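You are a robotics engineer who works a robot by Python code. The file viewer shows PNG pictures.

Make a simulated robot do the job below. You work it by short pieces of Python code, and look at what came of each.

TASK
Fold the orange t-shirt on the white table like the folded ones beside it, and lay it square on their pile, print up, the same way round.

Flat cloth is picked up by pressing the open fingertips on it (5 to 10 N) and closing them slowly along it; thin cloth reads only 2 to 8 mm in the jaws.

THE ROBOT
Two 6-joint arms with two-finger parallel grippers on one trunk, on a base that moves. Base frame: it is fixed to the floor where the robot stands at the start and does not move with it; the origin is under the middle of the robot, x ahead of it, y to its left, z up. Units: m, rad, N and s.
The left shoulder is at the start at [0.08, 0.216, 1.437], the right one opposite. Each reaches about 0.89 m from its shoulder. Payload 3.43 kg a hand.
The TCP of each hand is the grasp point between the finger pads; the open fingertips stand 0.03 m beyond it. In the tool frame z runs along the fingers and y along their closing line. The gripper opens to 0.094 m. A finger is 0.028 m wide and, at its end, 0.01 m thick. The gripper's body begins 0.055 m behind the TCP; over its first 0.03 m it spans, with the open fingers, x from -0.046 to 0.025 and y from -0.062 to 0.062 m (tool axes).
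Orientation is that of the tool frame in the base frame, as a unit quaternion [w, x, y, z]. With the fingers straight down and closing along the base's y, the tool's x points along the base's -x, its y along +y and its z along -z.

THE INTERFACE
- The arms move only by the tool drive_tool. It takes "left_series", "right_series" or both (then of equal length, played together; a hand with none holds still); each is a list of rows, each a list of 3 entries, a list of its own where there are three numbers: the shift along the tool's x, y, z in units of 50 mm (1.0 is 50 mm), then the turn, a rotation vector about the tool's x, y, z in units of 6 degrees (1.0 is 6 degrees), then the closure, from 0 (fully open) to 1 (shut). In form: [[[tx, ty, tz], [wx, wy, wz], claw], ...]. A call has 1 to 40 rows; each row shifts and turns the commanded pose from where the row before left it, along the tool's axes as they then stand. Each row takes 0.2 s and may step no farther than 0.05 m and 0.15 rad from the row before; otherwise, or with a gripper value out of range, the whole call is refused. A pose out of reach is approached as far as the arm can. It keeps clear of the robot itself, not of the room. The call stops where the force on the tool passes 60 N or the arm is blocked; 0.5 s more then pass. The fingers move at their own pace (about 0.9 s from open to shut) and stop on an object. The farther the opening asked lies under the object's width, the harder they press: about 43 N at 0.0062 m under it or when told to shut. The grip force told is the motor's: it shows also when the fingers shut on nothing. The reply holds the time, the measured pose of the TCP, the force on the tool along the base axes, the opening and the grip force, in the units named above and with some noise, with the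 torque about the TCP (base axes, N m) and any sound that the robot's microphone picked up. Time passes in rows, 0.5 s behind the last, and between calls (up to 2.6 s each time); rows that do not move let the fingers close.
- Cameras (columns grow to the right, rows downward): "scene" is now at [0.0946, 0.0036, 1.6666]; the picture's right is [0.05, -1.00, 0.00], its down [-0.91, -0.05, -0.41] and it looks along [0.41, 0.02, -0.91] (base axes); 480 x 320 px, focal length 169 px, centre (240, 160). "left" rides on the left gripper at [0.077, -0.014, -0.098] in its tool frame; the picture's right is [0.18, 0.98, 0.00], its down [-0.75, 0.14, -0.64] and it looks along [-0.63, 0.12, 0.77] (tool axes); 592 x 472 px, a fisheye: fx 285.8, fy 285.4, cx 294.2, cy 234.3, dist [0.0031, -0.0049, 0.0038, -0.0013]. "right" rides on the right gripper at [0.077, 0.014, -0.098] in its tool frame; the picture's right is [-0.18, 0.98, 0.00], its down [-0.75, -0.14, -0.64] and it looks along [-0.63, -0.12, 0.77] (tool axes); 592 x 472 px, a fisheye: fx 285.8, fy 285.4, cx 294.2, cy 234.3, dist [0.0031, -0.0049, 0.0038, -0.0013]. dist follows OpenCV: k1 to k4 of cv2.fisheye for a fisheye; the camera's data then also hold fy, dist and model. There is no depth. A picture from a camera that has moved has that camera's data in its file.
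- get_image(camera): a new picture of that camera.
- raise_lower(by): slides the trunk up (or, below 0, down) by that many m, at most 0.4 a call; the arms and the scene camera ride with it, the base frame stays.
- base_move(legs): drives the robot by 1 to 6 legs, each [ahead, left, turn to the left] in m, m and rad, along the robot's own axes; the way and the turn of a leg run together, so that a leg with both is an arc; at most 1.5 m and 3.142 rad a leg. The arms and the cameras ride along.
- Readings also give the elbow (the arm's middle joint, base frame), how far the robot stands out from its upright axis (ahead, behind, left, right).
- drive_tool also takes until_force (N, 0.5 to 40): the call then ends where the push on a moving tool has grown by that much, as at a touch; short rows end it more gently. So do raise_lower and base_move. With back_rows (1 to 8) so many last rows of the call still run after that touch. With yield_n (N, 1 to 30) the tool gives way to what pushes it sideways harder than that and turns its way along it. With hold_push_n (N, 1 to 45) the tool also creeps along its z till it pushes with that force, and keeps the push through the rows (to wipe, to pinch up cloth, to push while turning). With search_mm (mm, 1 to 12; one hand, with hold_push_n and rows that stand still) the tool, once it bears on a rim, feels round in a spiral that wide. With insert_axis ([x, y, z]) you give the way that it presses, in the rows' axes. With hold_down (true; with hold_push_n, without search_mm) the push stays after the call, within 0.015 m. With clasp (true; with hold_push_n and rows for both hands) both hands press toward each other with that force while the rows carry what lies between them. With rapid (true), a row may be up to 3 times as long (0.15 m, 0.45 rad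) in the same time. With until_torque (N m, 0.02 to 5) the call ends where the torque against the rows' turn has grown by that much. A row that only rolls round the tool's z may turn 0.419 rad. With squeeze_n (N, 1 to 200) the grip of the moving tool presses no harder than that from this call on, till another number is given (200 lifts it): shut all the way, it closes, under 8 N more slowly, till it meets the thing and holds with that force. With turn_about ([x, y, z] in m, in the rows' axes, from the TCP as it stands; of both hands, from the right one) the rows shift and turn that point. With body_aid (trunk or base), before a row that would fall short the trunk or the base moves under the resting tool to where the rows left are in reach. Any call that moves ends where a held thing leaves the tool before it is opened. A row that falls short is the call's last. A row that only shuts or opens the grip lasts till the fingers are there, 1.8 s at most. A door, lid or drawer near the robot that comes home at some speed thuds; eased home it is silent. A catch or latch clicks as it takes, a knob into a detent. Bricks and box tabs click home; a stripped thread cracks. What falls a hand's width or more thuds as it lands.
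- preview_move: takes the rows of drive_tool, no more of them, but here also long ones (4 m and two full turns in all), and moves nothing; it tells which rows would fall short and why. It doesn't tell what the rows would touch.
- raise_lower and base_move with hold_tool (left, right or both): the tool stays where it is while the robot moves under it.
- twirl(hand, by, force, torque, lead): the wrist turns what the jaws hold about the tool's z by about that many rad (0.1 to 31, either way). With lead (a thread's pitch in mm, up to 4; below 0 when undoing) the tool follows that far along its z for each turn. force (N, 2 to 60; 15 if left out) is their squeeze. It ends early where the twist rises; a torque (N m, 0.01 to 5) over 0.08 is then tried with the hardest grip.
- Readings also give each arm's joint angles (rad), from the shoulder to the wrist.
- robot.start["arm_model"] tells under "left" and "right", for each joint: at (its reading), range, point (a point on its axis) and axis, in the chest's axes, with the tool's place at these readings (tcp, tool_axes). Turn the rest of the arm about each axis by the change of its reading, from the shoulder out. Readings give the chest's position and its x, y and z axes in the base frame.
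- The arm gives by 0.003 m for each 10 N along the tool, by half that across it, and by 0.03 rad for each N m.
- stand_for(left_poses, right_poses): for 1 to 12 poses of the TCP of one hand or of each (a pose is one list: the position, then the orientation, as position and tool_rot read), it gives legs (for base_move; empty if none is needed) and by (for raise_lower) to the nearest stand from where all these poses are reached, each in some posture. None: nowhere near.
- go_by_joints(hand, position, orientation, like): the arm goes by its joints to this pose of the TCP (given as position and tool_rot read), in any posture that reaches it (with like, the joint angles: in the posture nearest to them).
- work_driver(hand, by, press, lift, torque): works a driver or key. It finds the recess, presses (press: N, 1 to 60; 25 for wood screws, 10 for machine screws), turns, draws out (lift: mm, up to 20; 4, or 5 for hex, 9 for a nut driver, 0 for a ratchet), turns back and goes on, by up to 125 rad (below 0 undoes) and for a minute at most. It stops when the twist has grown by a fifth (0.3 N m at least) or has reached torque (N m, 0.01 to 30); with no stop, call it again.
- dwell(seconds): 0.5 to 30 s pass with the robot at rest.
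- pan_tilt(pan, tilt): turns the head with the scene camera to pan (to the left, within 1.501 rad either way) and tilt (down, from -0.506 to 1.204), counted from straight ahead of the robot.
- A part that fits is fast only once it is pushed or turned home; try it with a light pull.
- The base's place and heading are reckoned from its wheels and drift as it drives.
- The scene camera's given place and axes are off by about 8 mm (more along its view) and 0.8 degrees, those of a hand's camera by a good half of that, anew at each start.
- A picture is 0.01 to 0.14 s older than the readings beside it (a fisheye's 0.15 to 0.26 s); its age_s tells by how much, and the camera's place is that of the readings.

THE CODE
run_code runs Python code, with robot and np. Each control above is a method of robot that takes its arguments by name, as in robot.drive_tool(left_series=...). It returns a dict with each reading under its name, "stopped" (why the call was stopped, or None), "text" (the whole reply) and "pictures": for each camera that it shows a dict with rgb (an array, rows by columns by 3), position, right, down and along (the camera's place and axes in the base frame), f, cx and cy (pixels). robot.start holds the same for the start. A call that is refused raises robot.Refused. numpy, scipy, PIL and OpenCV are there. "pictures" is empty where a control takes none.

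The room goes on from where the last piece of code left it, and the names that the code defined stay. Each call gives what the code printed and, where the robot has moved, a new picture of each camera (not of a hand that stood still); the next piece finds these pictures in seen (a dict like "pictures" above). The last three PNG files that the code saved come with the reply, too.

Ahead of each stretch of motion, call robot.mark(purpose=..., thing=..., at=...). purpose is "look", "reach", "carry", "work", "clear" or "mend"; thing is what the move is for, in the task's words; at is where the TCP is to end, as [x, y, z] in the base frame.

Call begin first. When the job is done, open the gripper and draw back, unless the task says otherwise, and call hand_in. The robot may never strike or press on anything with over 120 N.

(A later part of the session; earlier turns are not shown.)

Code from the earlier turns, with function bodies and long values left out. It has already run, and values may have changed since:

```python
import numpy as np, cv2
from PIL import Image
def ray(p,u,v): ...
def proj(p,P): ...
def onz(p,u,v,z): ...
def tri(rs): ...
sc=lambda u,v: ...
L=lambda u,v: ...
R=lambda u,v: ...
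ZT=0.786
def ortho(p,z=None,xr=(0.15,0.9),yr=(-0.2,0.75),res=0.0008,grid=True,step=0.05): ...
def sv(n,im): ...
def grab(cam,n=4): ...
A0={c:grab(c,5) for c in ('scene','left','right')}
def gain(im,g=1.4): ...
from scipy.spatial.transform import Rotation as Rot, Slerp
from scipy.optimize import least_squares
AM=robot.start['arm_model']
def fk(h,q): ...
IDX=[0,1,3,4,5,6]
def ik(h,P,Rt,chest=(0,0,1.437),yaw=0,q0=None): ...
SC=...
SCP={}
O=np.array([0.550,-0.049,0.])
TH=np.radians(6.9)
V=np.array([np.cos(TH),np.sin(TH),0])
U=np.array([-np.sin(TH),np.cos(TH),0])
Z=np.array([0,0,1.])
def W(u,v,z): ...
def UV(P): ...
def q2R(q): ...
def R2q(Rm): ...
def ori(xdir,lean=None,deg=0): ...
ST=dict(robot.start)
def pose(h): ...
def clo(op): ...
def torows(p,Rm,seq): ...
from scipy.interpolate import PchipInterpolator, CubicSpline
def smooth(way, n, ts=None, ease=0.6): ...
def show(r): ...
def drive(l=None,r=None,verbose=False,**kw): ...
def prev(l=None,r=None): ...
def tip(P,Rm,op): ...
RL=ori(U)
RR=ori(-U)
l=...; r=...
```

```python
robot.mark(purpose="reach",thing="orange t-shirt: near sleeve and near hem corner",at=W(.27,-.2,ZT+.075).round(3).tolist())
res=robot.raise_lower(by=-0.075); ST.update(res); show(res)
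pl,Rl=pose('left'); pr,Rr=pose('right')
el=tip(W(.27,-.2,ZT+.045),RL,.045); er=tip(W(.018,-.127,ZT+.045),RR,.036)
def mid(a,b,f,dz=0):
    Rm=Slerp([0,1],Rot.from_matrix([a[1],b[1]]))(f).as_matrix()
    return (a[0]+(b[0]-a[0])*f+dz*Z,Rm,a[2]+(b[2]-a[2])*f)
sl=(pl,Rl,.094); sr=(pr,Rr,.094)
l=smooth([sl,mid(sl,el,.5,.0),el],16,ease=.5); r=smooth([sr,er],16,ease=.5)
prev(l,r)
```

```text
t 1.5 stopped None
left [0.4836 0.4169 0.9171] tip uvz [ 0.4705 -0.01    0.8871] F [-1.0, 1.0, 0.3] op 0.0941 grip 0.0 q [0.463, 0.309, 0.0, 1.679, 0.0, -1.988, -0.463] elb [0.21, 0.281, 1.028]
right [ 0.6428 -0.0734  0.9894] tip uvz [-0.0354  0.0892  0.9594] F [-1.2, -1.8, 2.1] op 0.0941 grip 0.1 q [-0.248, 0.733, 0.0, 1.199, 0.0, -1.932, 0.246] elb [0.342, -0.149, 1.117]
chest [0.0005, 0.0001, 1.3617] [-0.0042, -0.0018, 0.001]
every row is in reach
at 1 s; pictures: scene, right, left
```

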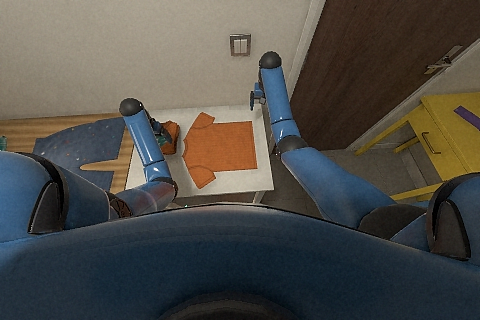

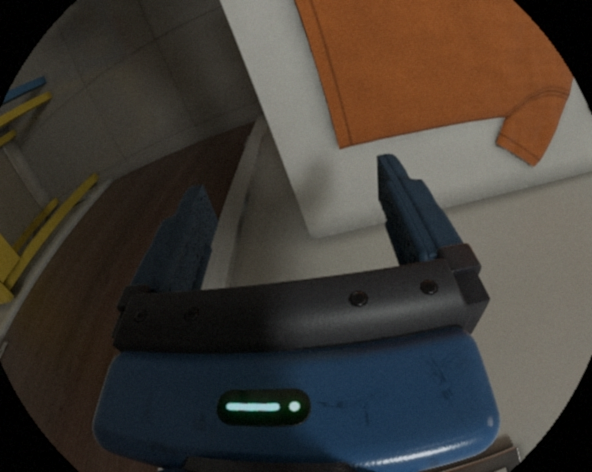

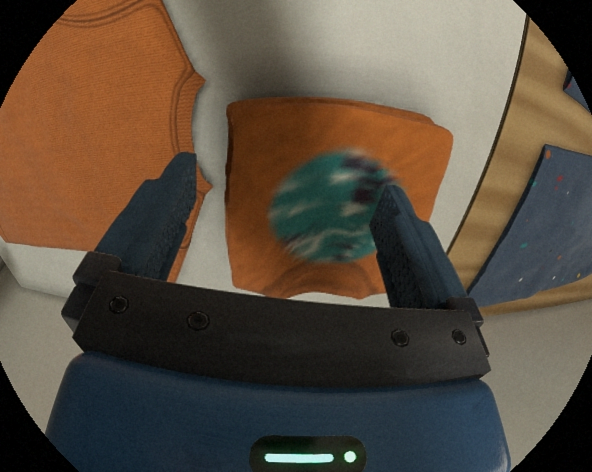

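```python
A1={c:grab(c,3) for c in ('left','right')}
drive(l,r)
A2={c:grab(c,3) for c in ('scene','left','right')}
def orthoUV(p,z=None,ur=(-0.08,0.66),vr=(-0.3,0.3),res=0.0007,step=0.05,marks=(),g=1.0):
    z=ZT if z is None else z
    vs=np.arange(vr[1],vr[0],-res); us=np.arange(ur[1],ur[0],-res)
    Vv,Uu=np.meshgrid(vs,us,indexing='ij')
    P=O+Uu[...,None]*U+Vv[...,None]*V+z*Z
    uv=proj(p,P).astype(np.float32)
    im=gain(cv2.remap(np.ascontiguousarray(p['rgb']),uv[...,0],uv[...,1],cv2.INTER_CUBIC),g)
    ov=im.copy()
    R_=lambda v:int(round((vr[1]-v)/res)); C_=lambda u:int(round((ur[1]-u)/res))
    gv=np.arange(np.ceil(vr[0]/step-1e-6)*step,vr[1],step); gu=np.arange(np.ceil(ur[0]/step-1e-6)*step,ur[1],step)
    for v in gv: cv2.line(ov,(0,R_(v)),(im.shape[1],R_(v)),(0,255,255),1)
    for u in gu: cv2.line(ov,(C_(u),0),(C_(u),im.shape[0]),(0,255,255),1)
    im=cv2.addWeighted(ov,.25,im,.75,0)
    for v in gv: cv2.putText(im,'%.2f'%v,(2,R_(v)-2),0,.45,(0,60,255),1)
    for u in gu: cv2.putText(im,'%.2f'%u,(C_(u)-15,12),0,.45,(0,60,255),1)
    for u,v in marks: cv2.circle(im,(C_(u),R_(v)),3,(0,255,0),-1)
    return im
sv('a.png',orthoUV(A2['scene']))
sv('b.png',orthoUV(A2['left'],z=ZT+.002,ur=(0.1,0.4),vr=(-0.3,-0.04),res=0.0003,step=.02,g=1.3))
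sv('c.png',orthoUV(A2['right'],z=ZT+.002,ur=(-0.08,0.22),vr=(-0.26,0.0),res=0.0003,step=.02,g=1.5))
```

```text
t 5.7 stopped None
left [0.3185 0.1953 0.8608] tip uvz [ 0.2703 -0.2003  0.8308] F [-0.5, 0.8, -0.1] op 0.0465 grip 0.0 q [-0.086, -0.309, 0.0, 2.187, 0.0, -1.874, -1.363] elb [0.005, 0.222, 1.005]
right [ 0.421  -0.046   0.8609] tip uvz [ 0.0184 -0.1276  0.8309] F [-0.2, -1.4, 1.4] op 0.035 grip 0.0 q [-0.464, 0.082, 0.0, 1.801, -0.005, -1.881, -1.227] elb [0.14, -0.186, 1.004]
chest [0.0001, 0.0, 1.3617] [-0.0042, -0.0018, 0.001]
at 6 s; pictures: scene, right, left, a.png, b.png, c.png
```

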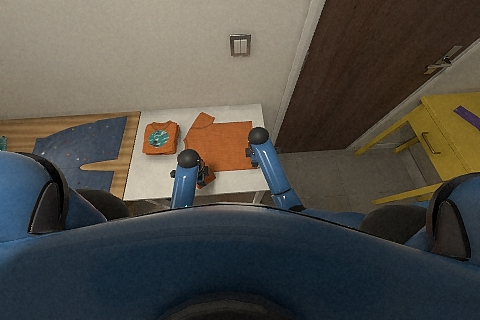

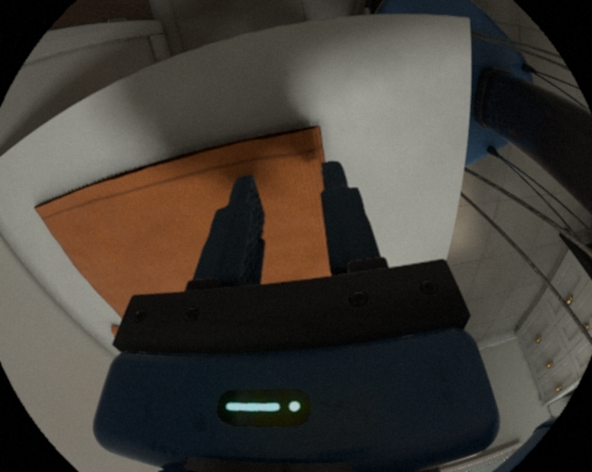

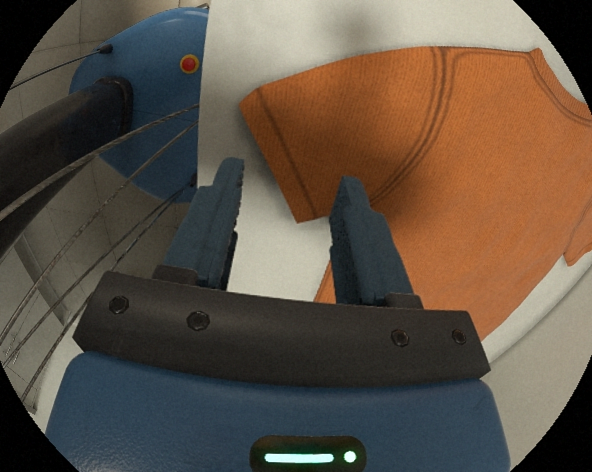

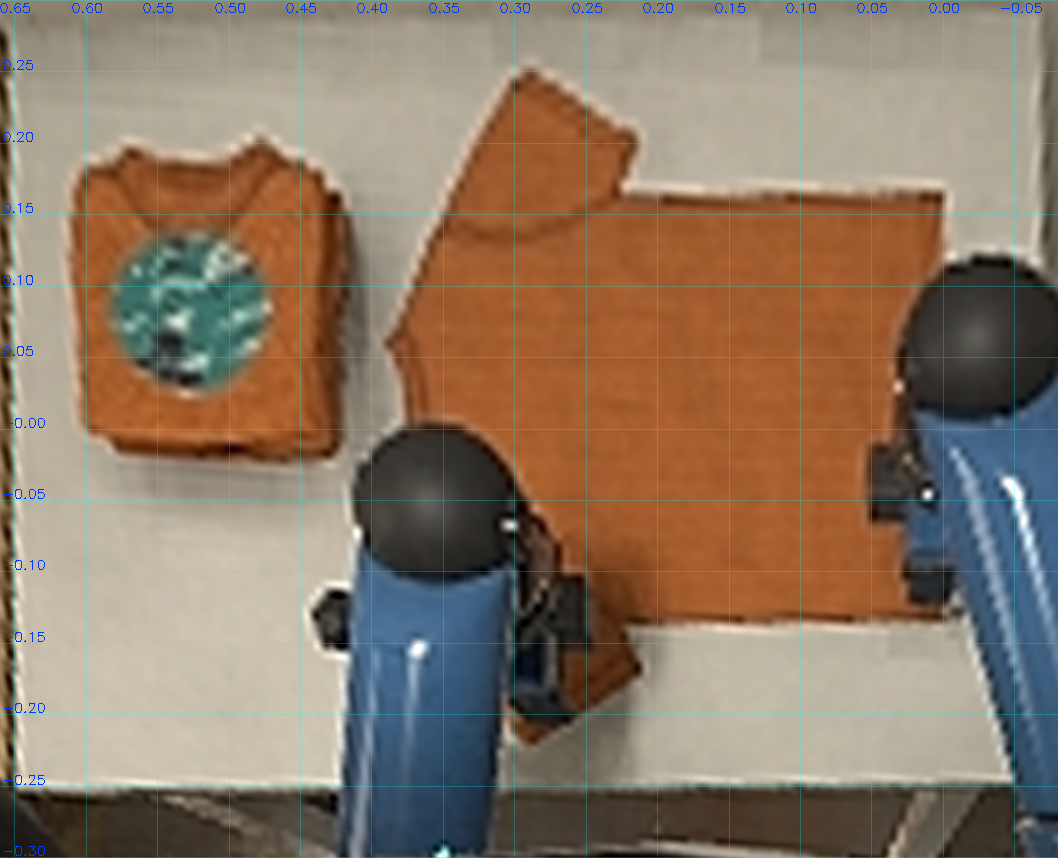

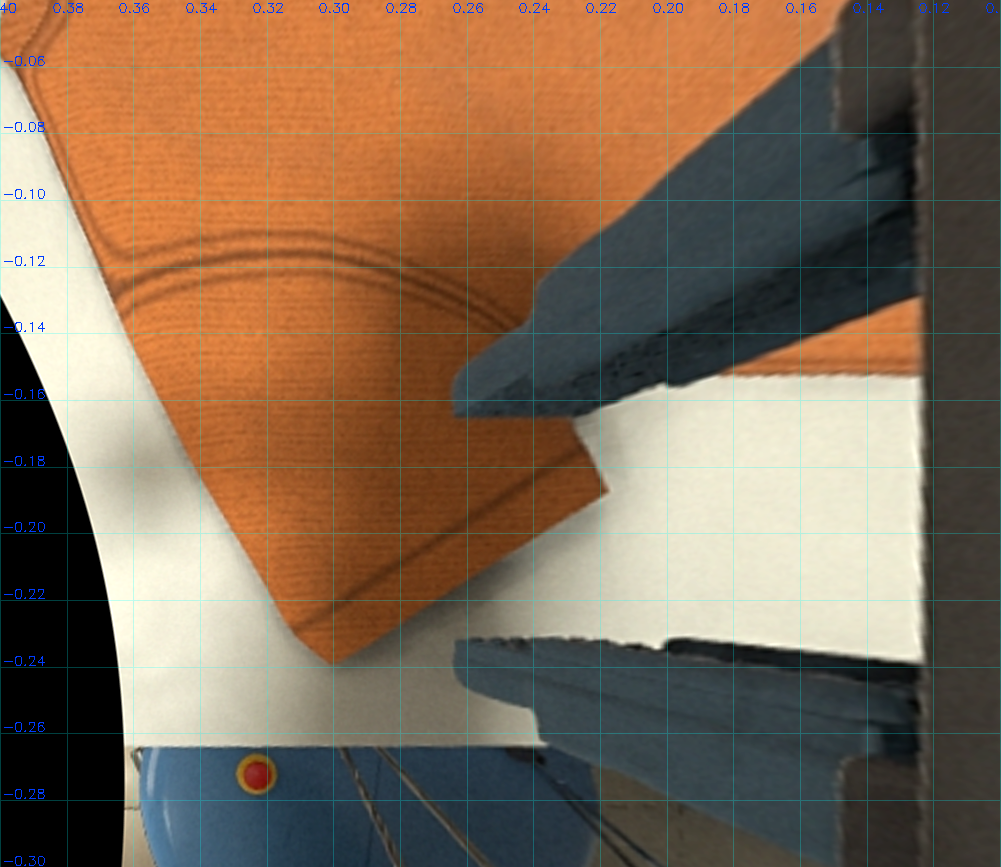

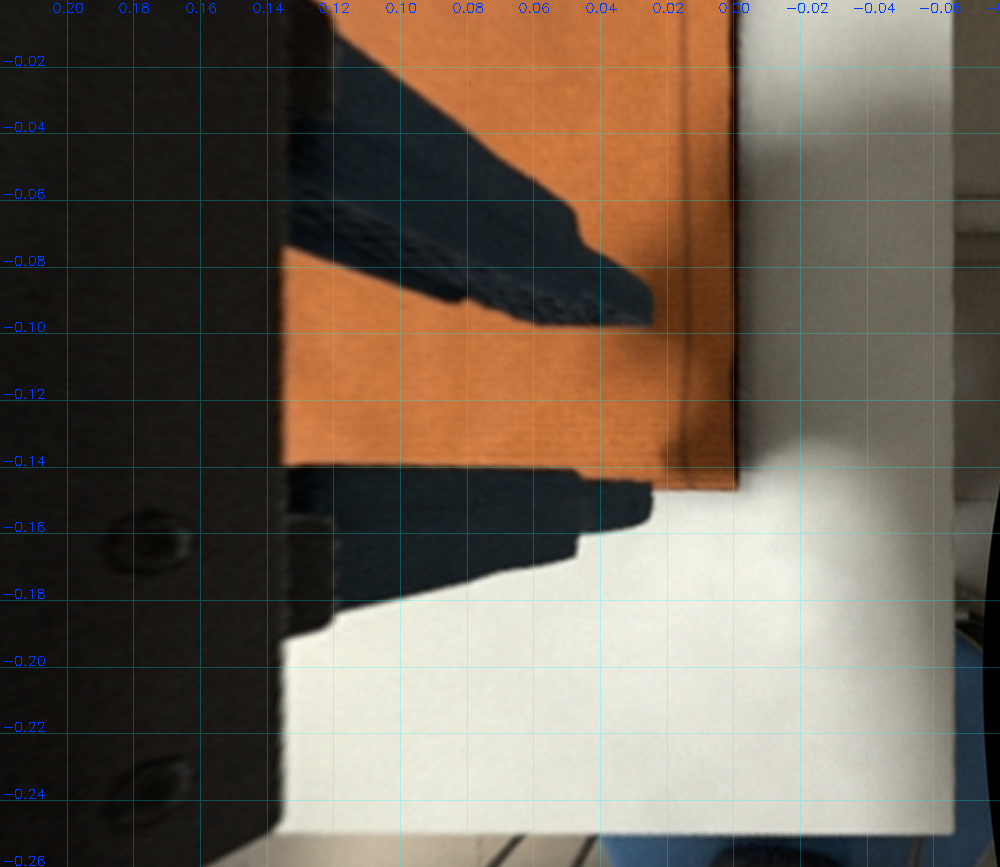

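```python
robot.mark(purpose="reach",thing="orange t-shirt: near sleeve and near hem corner",at=W(.278,-.192,ZT+.03).round(3).tolist())
def cur(h,op): p,Rm=pose(h); return (p,Rm,op)
l=smooth([cur('left',.045),tip(W(.278,-.192,ZT+.015),RL,.045)],4,ease=0)+[tip(W(.278,-.192,ZT+.015-.003*i),RL,.045) for i in range(1,9)]
r=smooth([cur('right',.035),tip(W(.018,-.1255,ZT+.015),RR,.035)],4,ease=0)+[tip(W(.018,-.1255,ZT+.015-.003*i),RR,.035) for i in range(1,9)]
res=drive(l,r,until_force=5.5,verbose=True)
```

```text
t 9.1 stopped stopped in row 12 (right hand): the force on the tool changed by as much as was asked; the commanded pose now lies on the row's line, as far along as the tool got
left [0.3256 0.2037 0.8129] tip uvz [ 0.2778 -0.1926  0.7829] F [-1.2, 1.0, 2.8] op 0.0434 grip 0.0 q [-0.047, -0.302, 0.0, 2.03, 0.002, -1.735, -1.401] elb [0.008, 0.219, 1.005]
right [ 0.4235 -0.0461  0.8128] tip uvz [ 0.0181 -0.1253  0.7828] F [-0.6, -0.4, 5.9] op 0.035 grip 0.1 q [-0.457, 0.075, 0.0, 1.658, 0.002, -1.735, -1.232] elb [0.137, -0.187, 1.003]
chest [-0.0, 0.0, 1.3616] [-0.0041, -0.0018, 0.001]
time: 9.1
left_position: [0.3256, 0.2037, 0.8129]
left_tool_rot: [-0.002, 0.663, 0.749, -0.003]
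left_ft_force: [-1.2, 1.0, 2.8]
left_wrist_torque: [-0.23, -0.19, 0.08]
left_opening: 0.0434
left_finger_force: 0.0
left_joint angles: [-0.047, -0.302, 0.0, 2.03, 0.002, -1.735, -1.401]
left_elbow: [0.008, 0.219, 1.005]
right_position: [0.4235, -0.0461, 0.8128]
right_tool_rot: [0.0, 0.748, -0.664, -0.001]
right_ft_force: [-0.6, -0.4, 5.9]
right_wrist_torque: [-0.02, -0.17, 0.08]
right_opening: 0.035
right_finger_force: 0.1
right_joint angles: [-0.457, 0.075, 0.0, 1.658, 0.002, -1.735, -1.232]
right_elbow: [0.137, -0.187, 1.003]
left joints allow a turn about the tool's z of: [1.571, -4.363]
right joints allow a turn about the tool's z of: [4.189, -1.745]
trunk travel left (down, up): [-0.693, 0.147]
robot x, y, heading: [-0.0041, -0.0018, 0.001]
stands out: [0.48, 0.33, 0.31, 0.31]
chest position: [-0.0, 0.0, 1.3616]
chest axes: [[1.0, 0.0, 0.0001], [0.0, 1.0, 0.0], [-0.0001, 0.0, 1.0]]
head pan, tilt: [0.054, 1.145]
stopped in row 12 (right hand): the force on the tool changed by as much as was asked; the commanded pose now lies on the row's line, as far along as the tool got
at 9 s; pictures: scene, right, left
```

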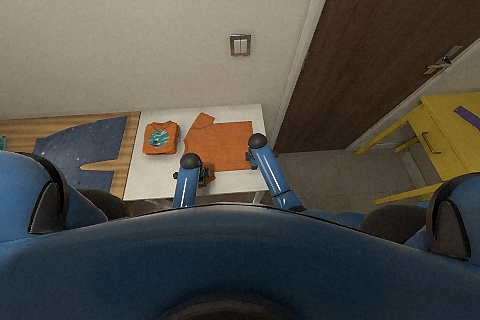

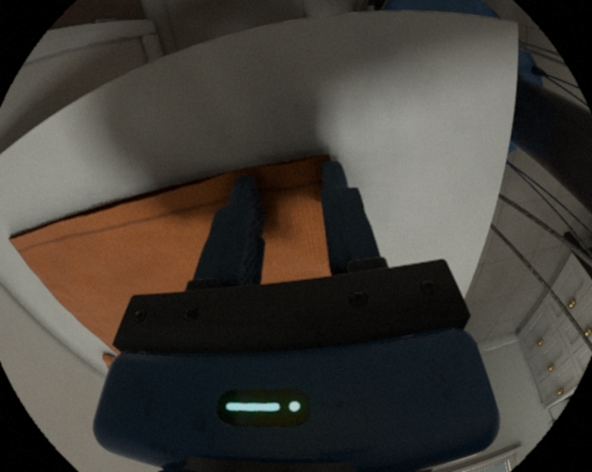

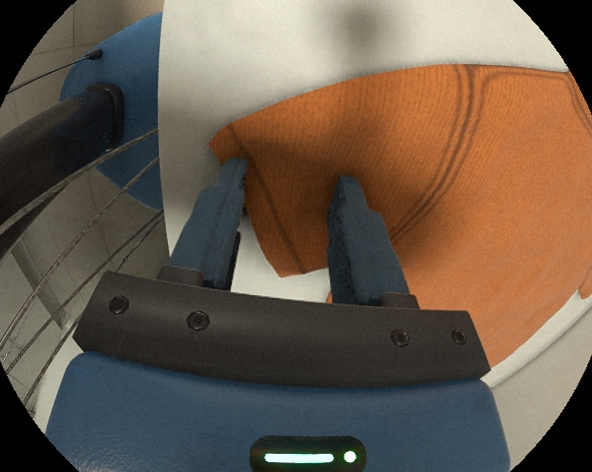

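```python
ZT=0.783
robot.mark(purpose="work",thing="orange t-shirt: pinch the near sleeve and hem corner",at=W(.278,-.174,ZT+.03).round(3).tolist())
def pinch(h,op0,dirv,n=9,frac=0.5,pre=3,post=3,endop=0.004):
    p,Rm=pose(h); s=[(p,Rm,op0)]*pre
    for i in range(1,n+1):
        op=op0*(1-i/n); s.append((p+dirv*frac*(op0-max(op,endop)),Rm,op))
    return s+[s[-1]]*post
res=drive(pinch('left',.045,V),pinch('right',.035,V),hold_push_n=7)
print(res['text'].splitlines()[-1])
def big(n,p,box=None,s=2,g=1.4):
    im=Image.fromarray(gain(p['rgb'],g))
    if box: im=im.crop(box)
    im.resize((int(im.width*s),int(im.height*s)),Image.BICUBIC).save(n)
B={c:grab(c,2) for c in('left','right')}
big('a.png',B['left'],(150,60,450,300),3.5); big('b.png',B['right'],(150,60,450,300),3.5,2.2)
```

```text
t 17.2 stopped None
left [0.3454 0.2056 0.8125] tip uvz [ 0.2774 -0.1724  0.7825] F [-1.8, 0.5, 7.2] op 0.0034 grip 43.2 q [-0.038, -0.248, 0.0, 1.984, -0.002, -1.735, -1.414] elb [0.027, 0.218, 1.002]
right [ 0.4374 -0.0447  0.8125] tip uvz [ 0.0179 -0.1113  0.7825] F [-3.1, -1.2, 7.4] op 0.0053 grip 6.6 q [-0.445, 0.112, 0.0, 1.609, 0.002, -1.723, -1.246] elb [0.15, -0.182, 1.006]
chest [-0.0013, -0.0002, 1.3617] [-0.0042, -0.0018, 0.001]
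head pan, tilt: [0.054, 1.145]
at 17 s; pictures: scene, right, left, a.png, b.png
```

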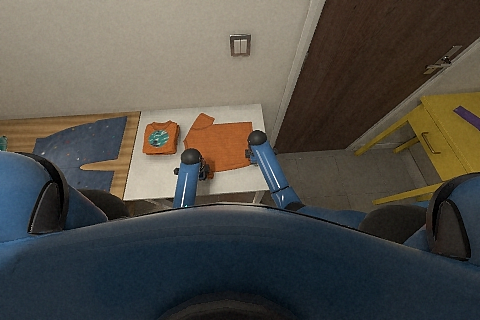

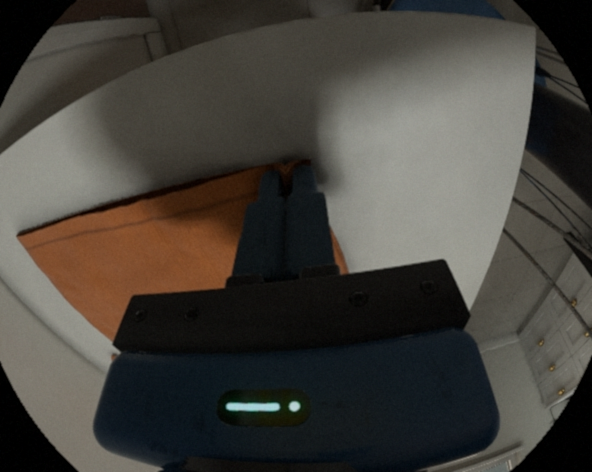

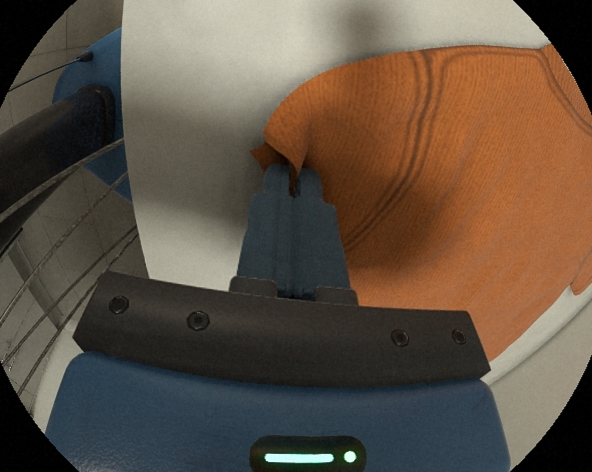

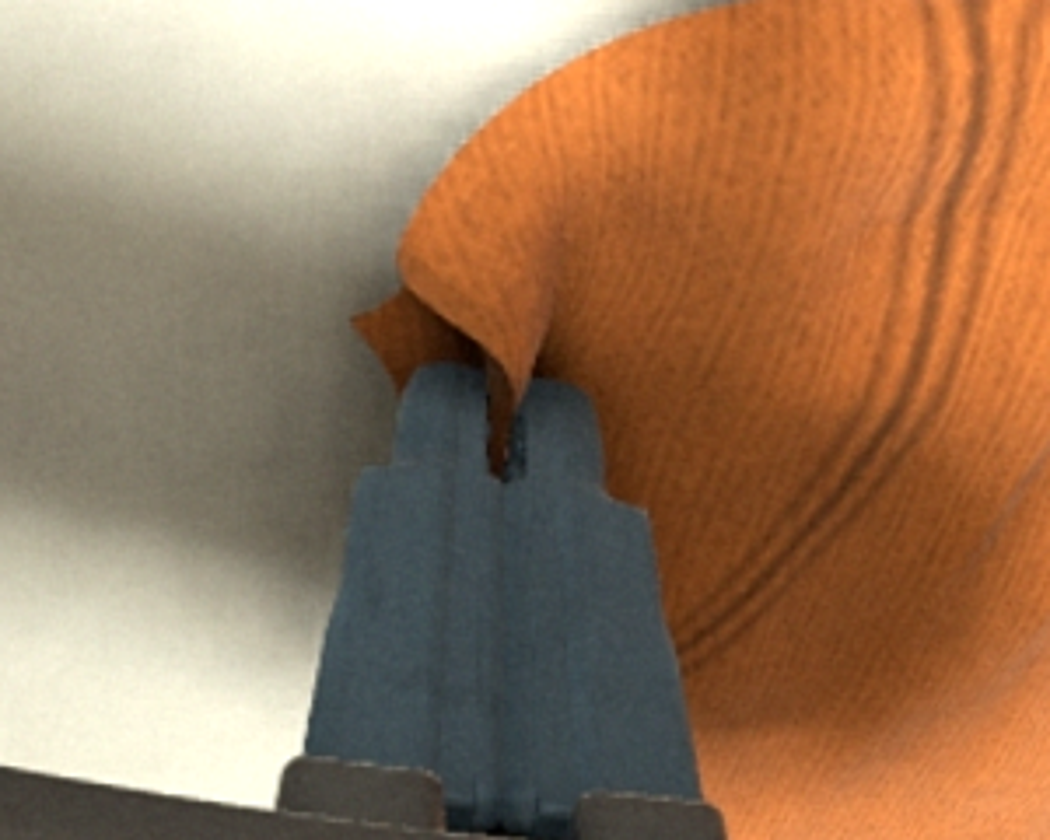

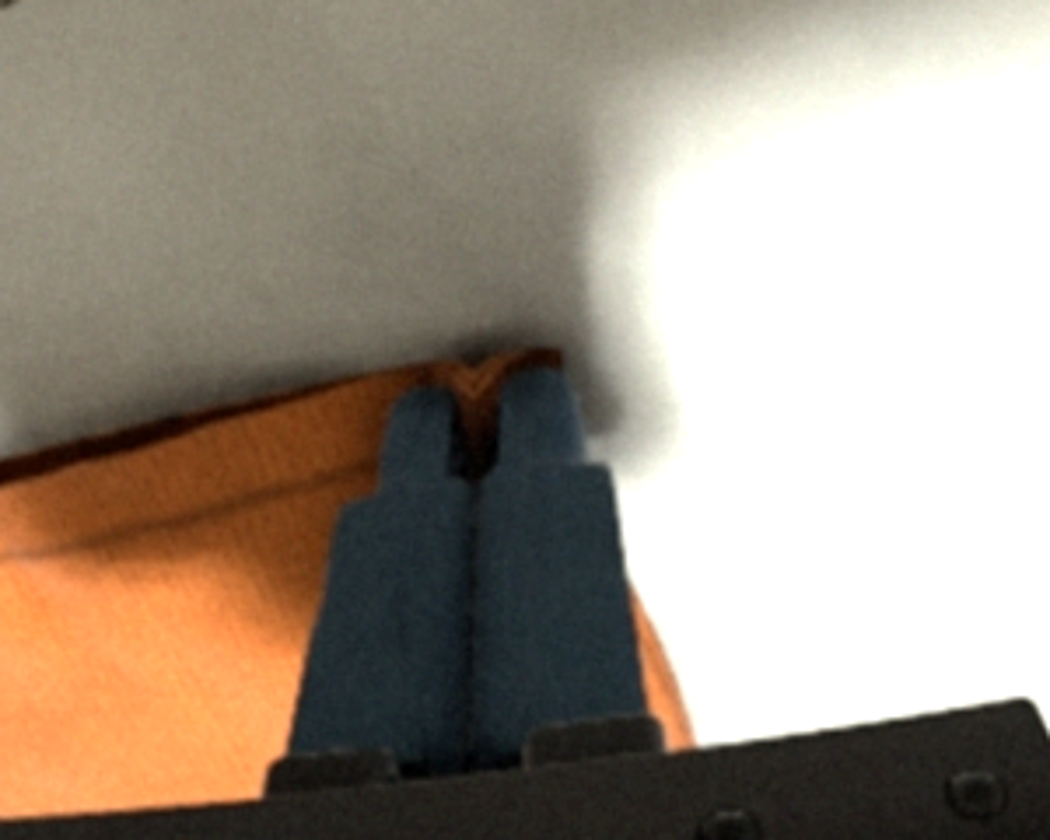

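```python
def patch(p,z,ur,vr,res=0.001):
    vs=np.arange(vr[1],vr[0],-res); us=np.arange(ur[1],ur[0],-res)
    Vv,Uu=np.meshgrid(vs,us,indexing='ij')
    uv=proj(p,O+Uu[...,None]*U+Vv[...,None]*V+z*Z).astype(np.float32)
    return cv2.remap(np.ascontiguousarray(p['rgb']),uv[...,0],uv[...,1],cv2.INTER_LINEAR).astype(float)
def ncc(a,b):
    a=a-a.mean((0,1));b=b-b.mean((0,1)); return (a*b).sum()/np.sqrt((a*a).sum()*(b*b).sum())
for nm,ur,vr in [('print',(0.47,0.54),(0.0,0.1)),('collar flat',(0.36,0.41),(-0.07,0.0)),('near right corner',(0.42,0.47),(-0.04,0.0)),('near left corner',(0.56,0.62),(-0.06,-0.01)),('far right',(0.42,0.5),(0.14,0.19))]:
    zs=np.arange(0.76,0.85,0.002); sc_=[ncc(patch(A0['left'],z,ur,vr),patch(A1['left'],z,ur,vr)) for z in zs]
    print(nm,zs[int(np.argmax(sc_))].round(3),round(max(sc_),3))
sv('a.png',orthoUV(A0['left'],z=0.816,ur=(0.38,0.66),vr=(-0.08,0.2),res=0.0003,step=.02,g=1.3))
sv('b.png',orthoUV(A1['left'],z=0.816,ur=(0.38,0.66),vr=(-0.08,0.2),res=0.0003,step=.02,g=1.3))
sv('c.png',orthoUV(A2['scene'],z=0.816,ur=(0.38,0.66),vr=(-0.08,0.2),res=0.0003,step=.02,g=1.1))
```

```text
print 0.836 0.804
collar flat 0.786 0.981
near right corner 0.824 0.901
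near left corner 0.836 0.993
far right 0.776 0.806
at 17 s; pictures: a.png, b.png, c.png
```

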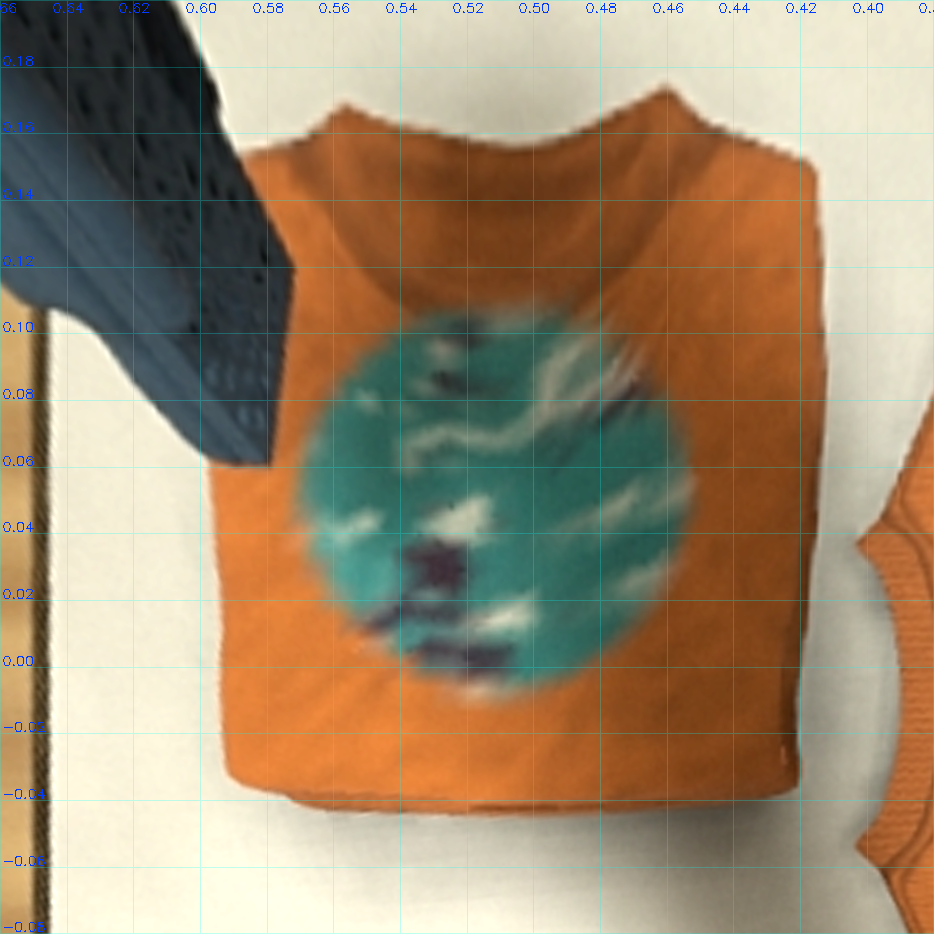

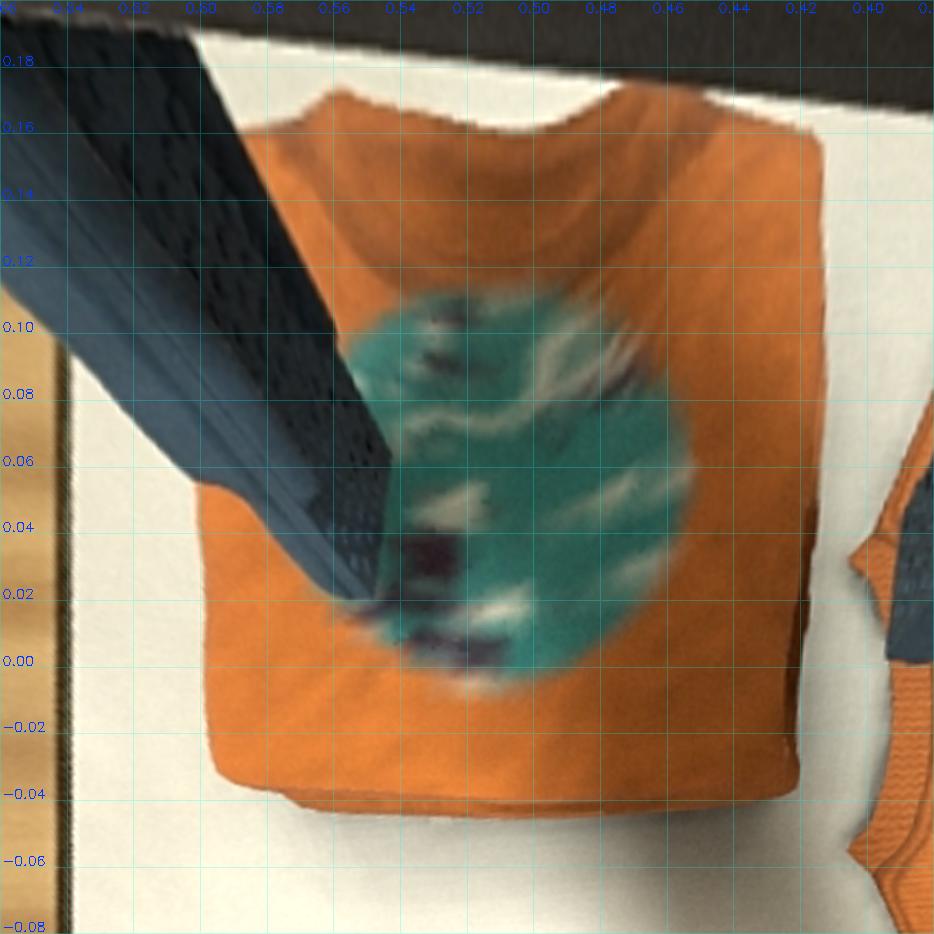

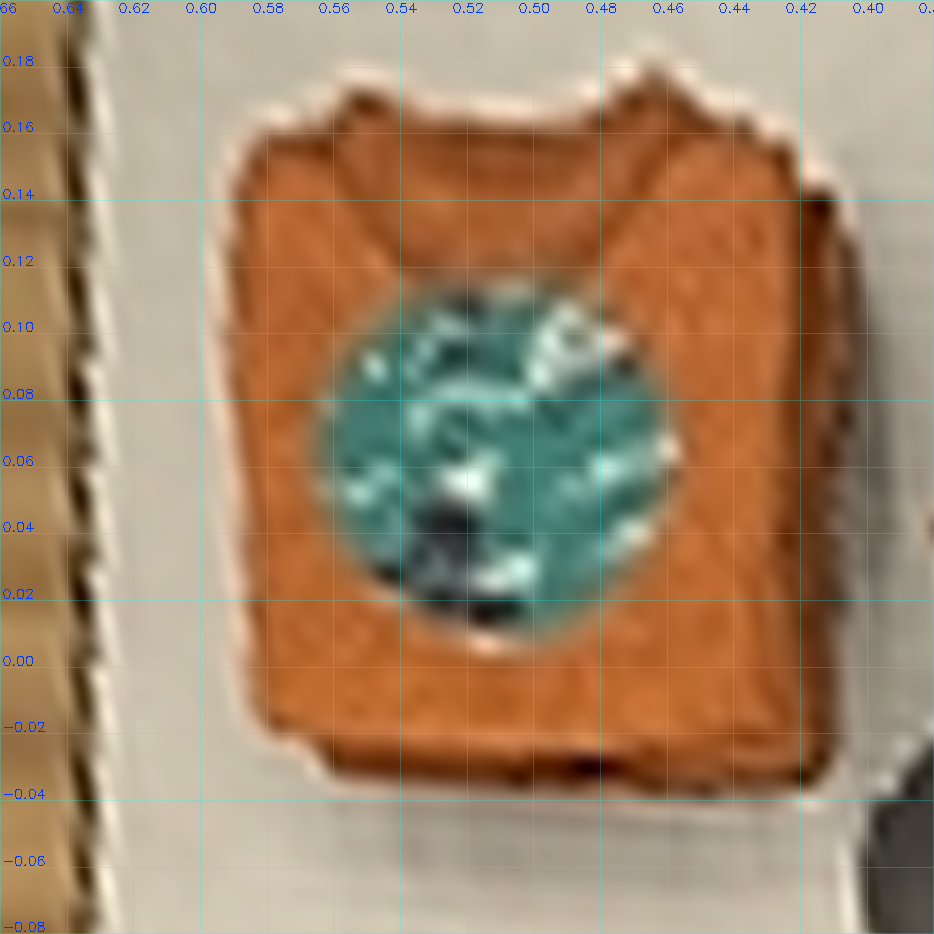

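```python
robot.mark(purpose="work",thing="orange t-shirt: fold the near side in",at=W(.278,0.012,ZT+.04).round(3).tolist())
def arc(u,v0,v1,hmax,zend,xdir,leandir,lean,f,op=0,z0=0.0,lp=1.5):
    a=np.pi*f; v=v0+(v1-v0)*(1-np.cos(a))/2
    z=ZT+z0+(zend-z0)*f+(hmax-(zend+z0)/2)*np.sin(a)
    return tip(W(u,v,z),ori(xdir,leandir,lean*f**lp),op)
fl=lambda f:arc(.2775,-.1724,-.004,.073,.015,U,V,32,f,lp=2.5)
fr=lambda f:arc(.018,-.1113,-.062,.03,.014,-U,V,33,f,lp=1.5)
fs=np.linspace(0,1,21)[1:]
prev([fl(f) for f in fs],[fr(f) for f in fs])
res=drive([fl(f) for f in fs[:10]],[fr(f) for f in fs[:10]])
B={c:grab(c,2) for c in('left','right','scene')}
sv('a.png',orthoUV(B['scene']))
```

```text
left hand would fall short: row 9, 10, 11, 12, 14, 16, 19 (row 9: joint 5 at its end (1 is at the shoulder); short by 0.012 m and 0.017 rad; another posture of the arm reaches the last pose; with body_aid the robot looks for a place from which the rows are in reach)
t 19.5 stopped None
left [0.4078 0.2135 0.8773] tip uvz [ 0.2777 -0.1115  0.8474] F [-2.4, 1.3, -1.0] op 0.0034 grip 43.1 q [-0.002, -0.016, 0.0, 1.967, 0.009, -2.011, -1.445] elb [0.111, 0.216, 0.999]
right [ 0.4644 -0.0409  0.8395] tip uvz [ 0.0184 -0.0893  0.81  ] F [0.0, -0.4, 2.3] op 0.005 grip 6.2 q [-0.403, 0.284, 0.0, 1.456, 0.052, -1.909, -1.278] elb [0.206, -0.162, 1.024]
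chest [0.0003, 0.0001, 1.3617] [-0.0042, -0.0018, 0.001]
at 19 s; pictures: scene, right, left, a.png
```

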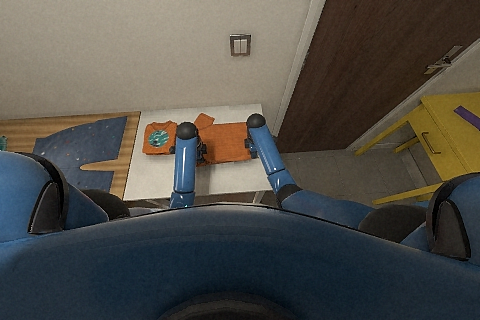

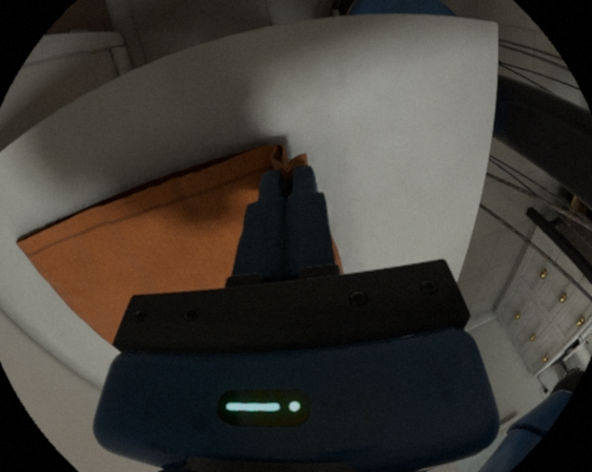

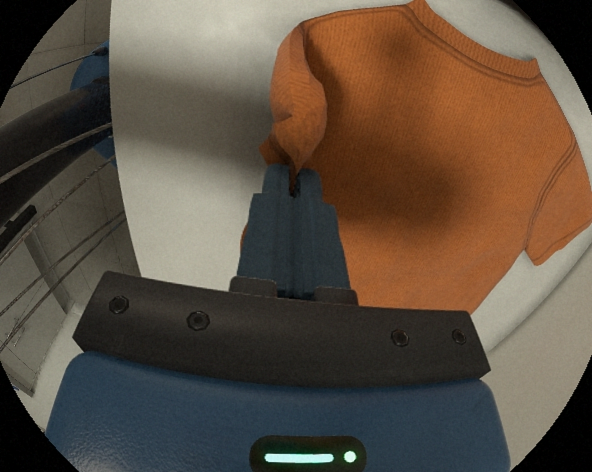

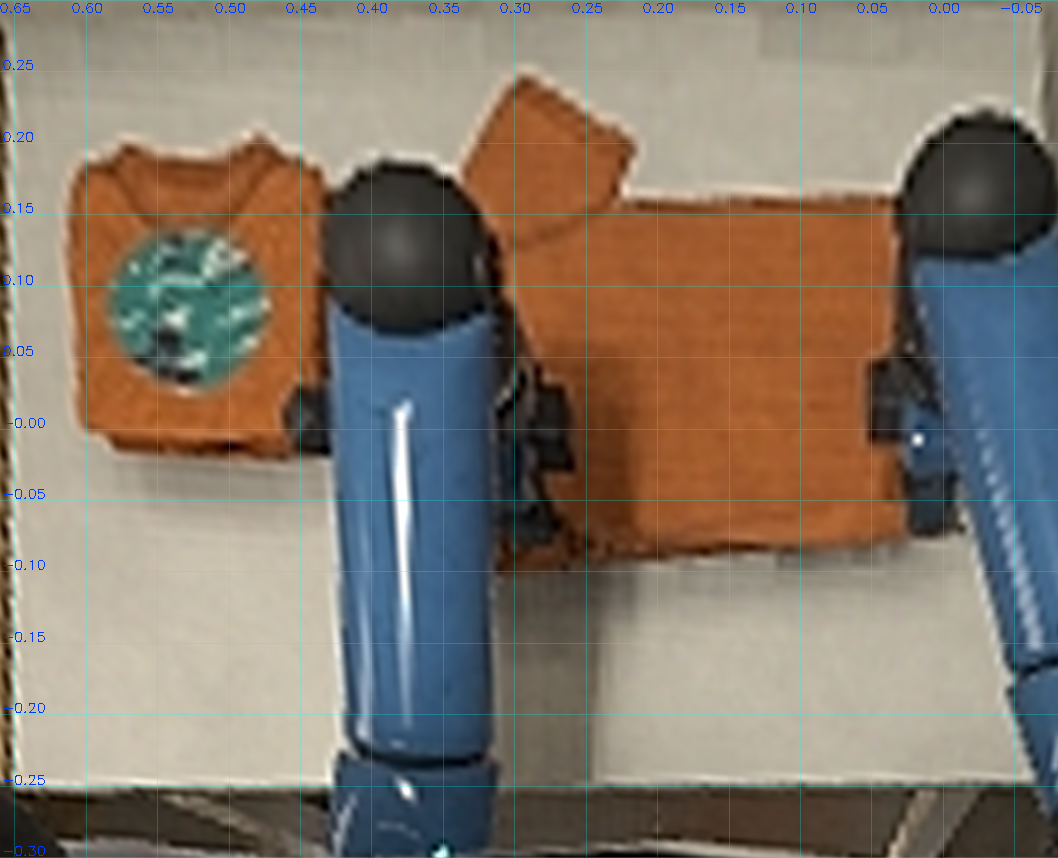

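```python
def chest(): return np.array(ST['chest position']), ST['robot x, y, heading'][2]-0.001
def okpose(h,e,m=0.02):
    c,y=chest(); q,err,pts=ik(h,e[0],e[1],c,y,ST[h+'_joint angles']); return err<5e-4 and q[5]>-2.007+m and q[3]>0.33
def lim(h,P,xdir,ld,lean,op):
    for a in np.arange(lean,-15,-1.):
        e=tip(P,ori(xdir,ld,a),op)
        if okpose(h,e): return e,a
    return tip(P,ori(xdir,ld,0),op),None
pts=[(-.1,.066),(-.087,.067),(-.073,.066),(-.059,.063),(-.046,.058),(-.034,.051),(-.023,.043),(-.014,.034),(-.008,.025),(-.005,.018),(-.004,.015)]
l=[];
for (v,z),a in zip(pts,np.linspace(3,31,len(pts))):
    e,a2=lim('left',W(.2775,v,ZT+z),U,V,a,0); l.append(e); print(v,z,a,a2)
r=[fr(f) for f in np.linspace(.5,1,len(pts)+1)[1:]]
res=prev(l,r)
```

```text
-0.1 0.066 3.0 1.0
-0.087 0.067 5.8 1.7999999999999998
-0.073 0.066 8.6 2.5999999999999996
-0.059 0.063 11.399999999999999 3.3999999999999986
-0.046 0.058 14.2 5.199999999999999
-0.034 0.051 17.0 8.0
-0.023 0.043 19.799999999999997 11.799999999999997
-0.014 0.034 22.599999999999998 16.599999999999998
-0.008 0.025 25.4 25.4
-0.005 0.018 28.2 28.2
-0.004 0.015 31.0 31.0
every row is in reach
at 19 s; pictures: scene
```

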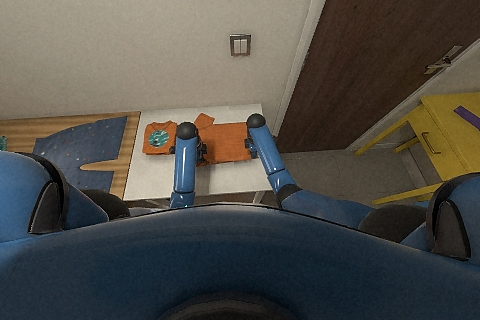

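```python
leans=[1,1.8,2.6,3.4,5,8,11.8,16.6,22,27,31]
l=[tip(W(.2775,v,ZT+z),ori(U,V,a),0) for (v,z),a in zip(pts,leans)]
res=drive(l,r)
B={c:grab(c,2) for c in('left','right','scene')}
sv('a.png',orthoUV(B['scene']))
sv('b.png',orthoUV(B['left'],z=ZT+.008,ur=(0.1,0.42),vr=(-0.16,0.12),res=0.0003,step=.02,g=1.3))
sv('c.png',orthoUV(B['right'],z=ZT+.008,ur=(-0.05,0.2),vr=(-0.16,0.06),res=0.0003,step=.02,g=1.8))
```

```text
t 22.1 stopped None
left [0.5283 0.2278 0.8235] tip uvz [ 0.2775 -0.0036  0.7977] F [-1.7, -0.2, -0.7] op 0.0031 grip 42.0 q [0.044, 0.641, 0.0, 0.752, 0.04, -1.925, -1.492] elb [0.326, 0.227, 1.093]
right [ 0.5024 -0.0367  0.822 ] tip uvz [ 0.0178 -0.0621  0.7968] F [0.4, -1.4, 2.9] op 0.005 grip 6.1 q [-0.347, 0.744, 0.0, 0.538, 0.124, -1.845, -1.347] elb [0.336, -0.123, 1.1201]
chest [0.0007, -0.0001, 1.3617] [-0.0042, -0.0018, 0.001]
at 22 s; pictures: scene, right, left, a.png, b.png, c.png
```

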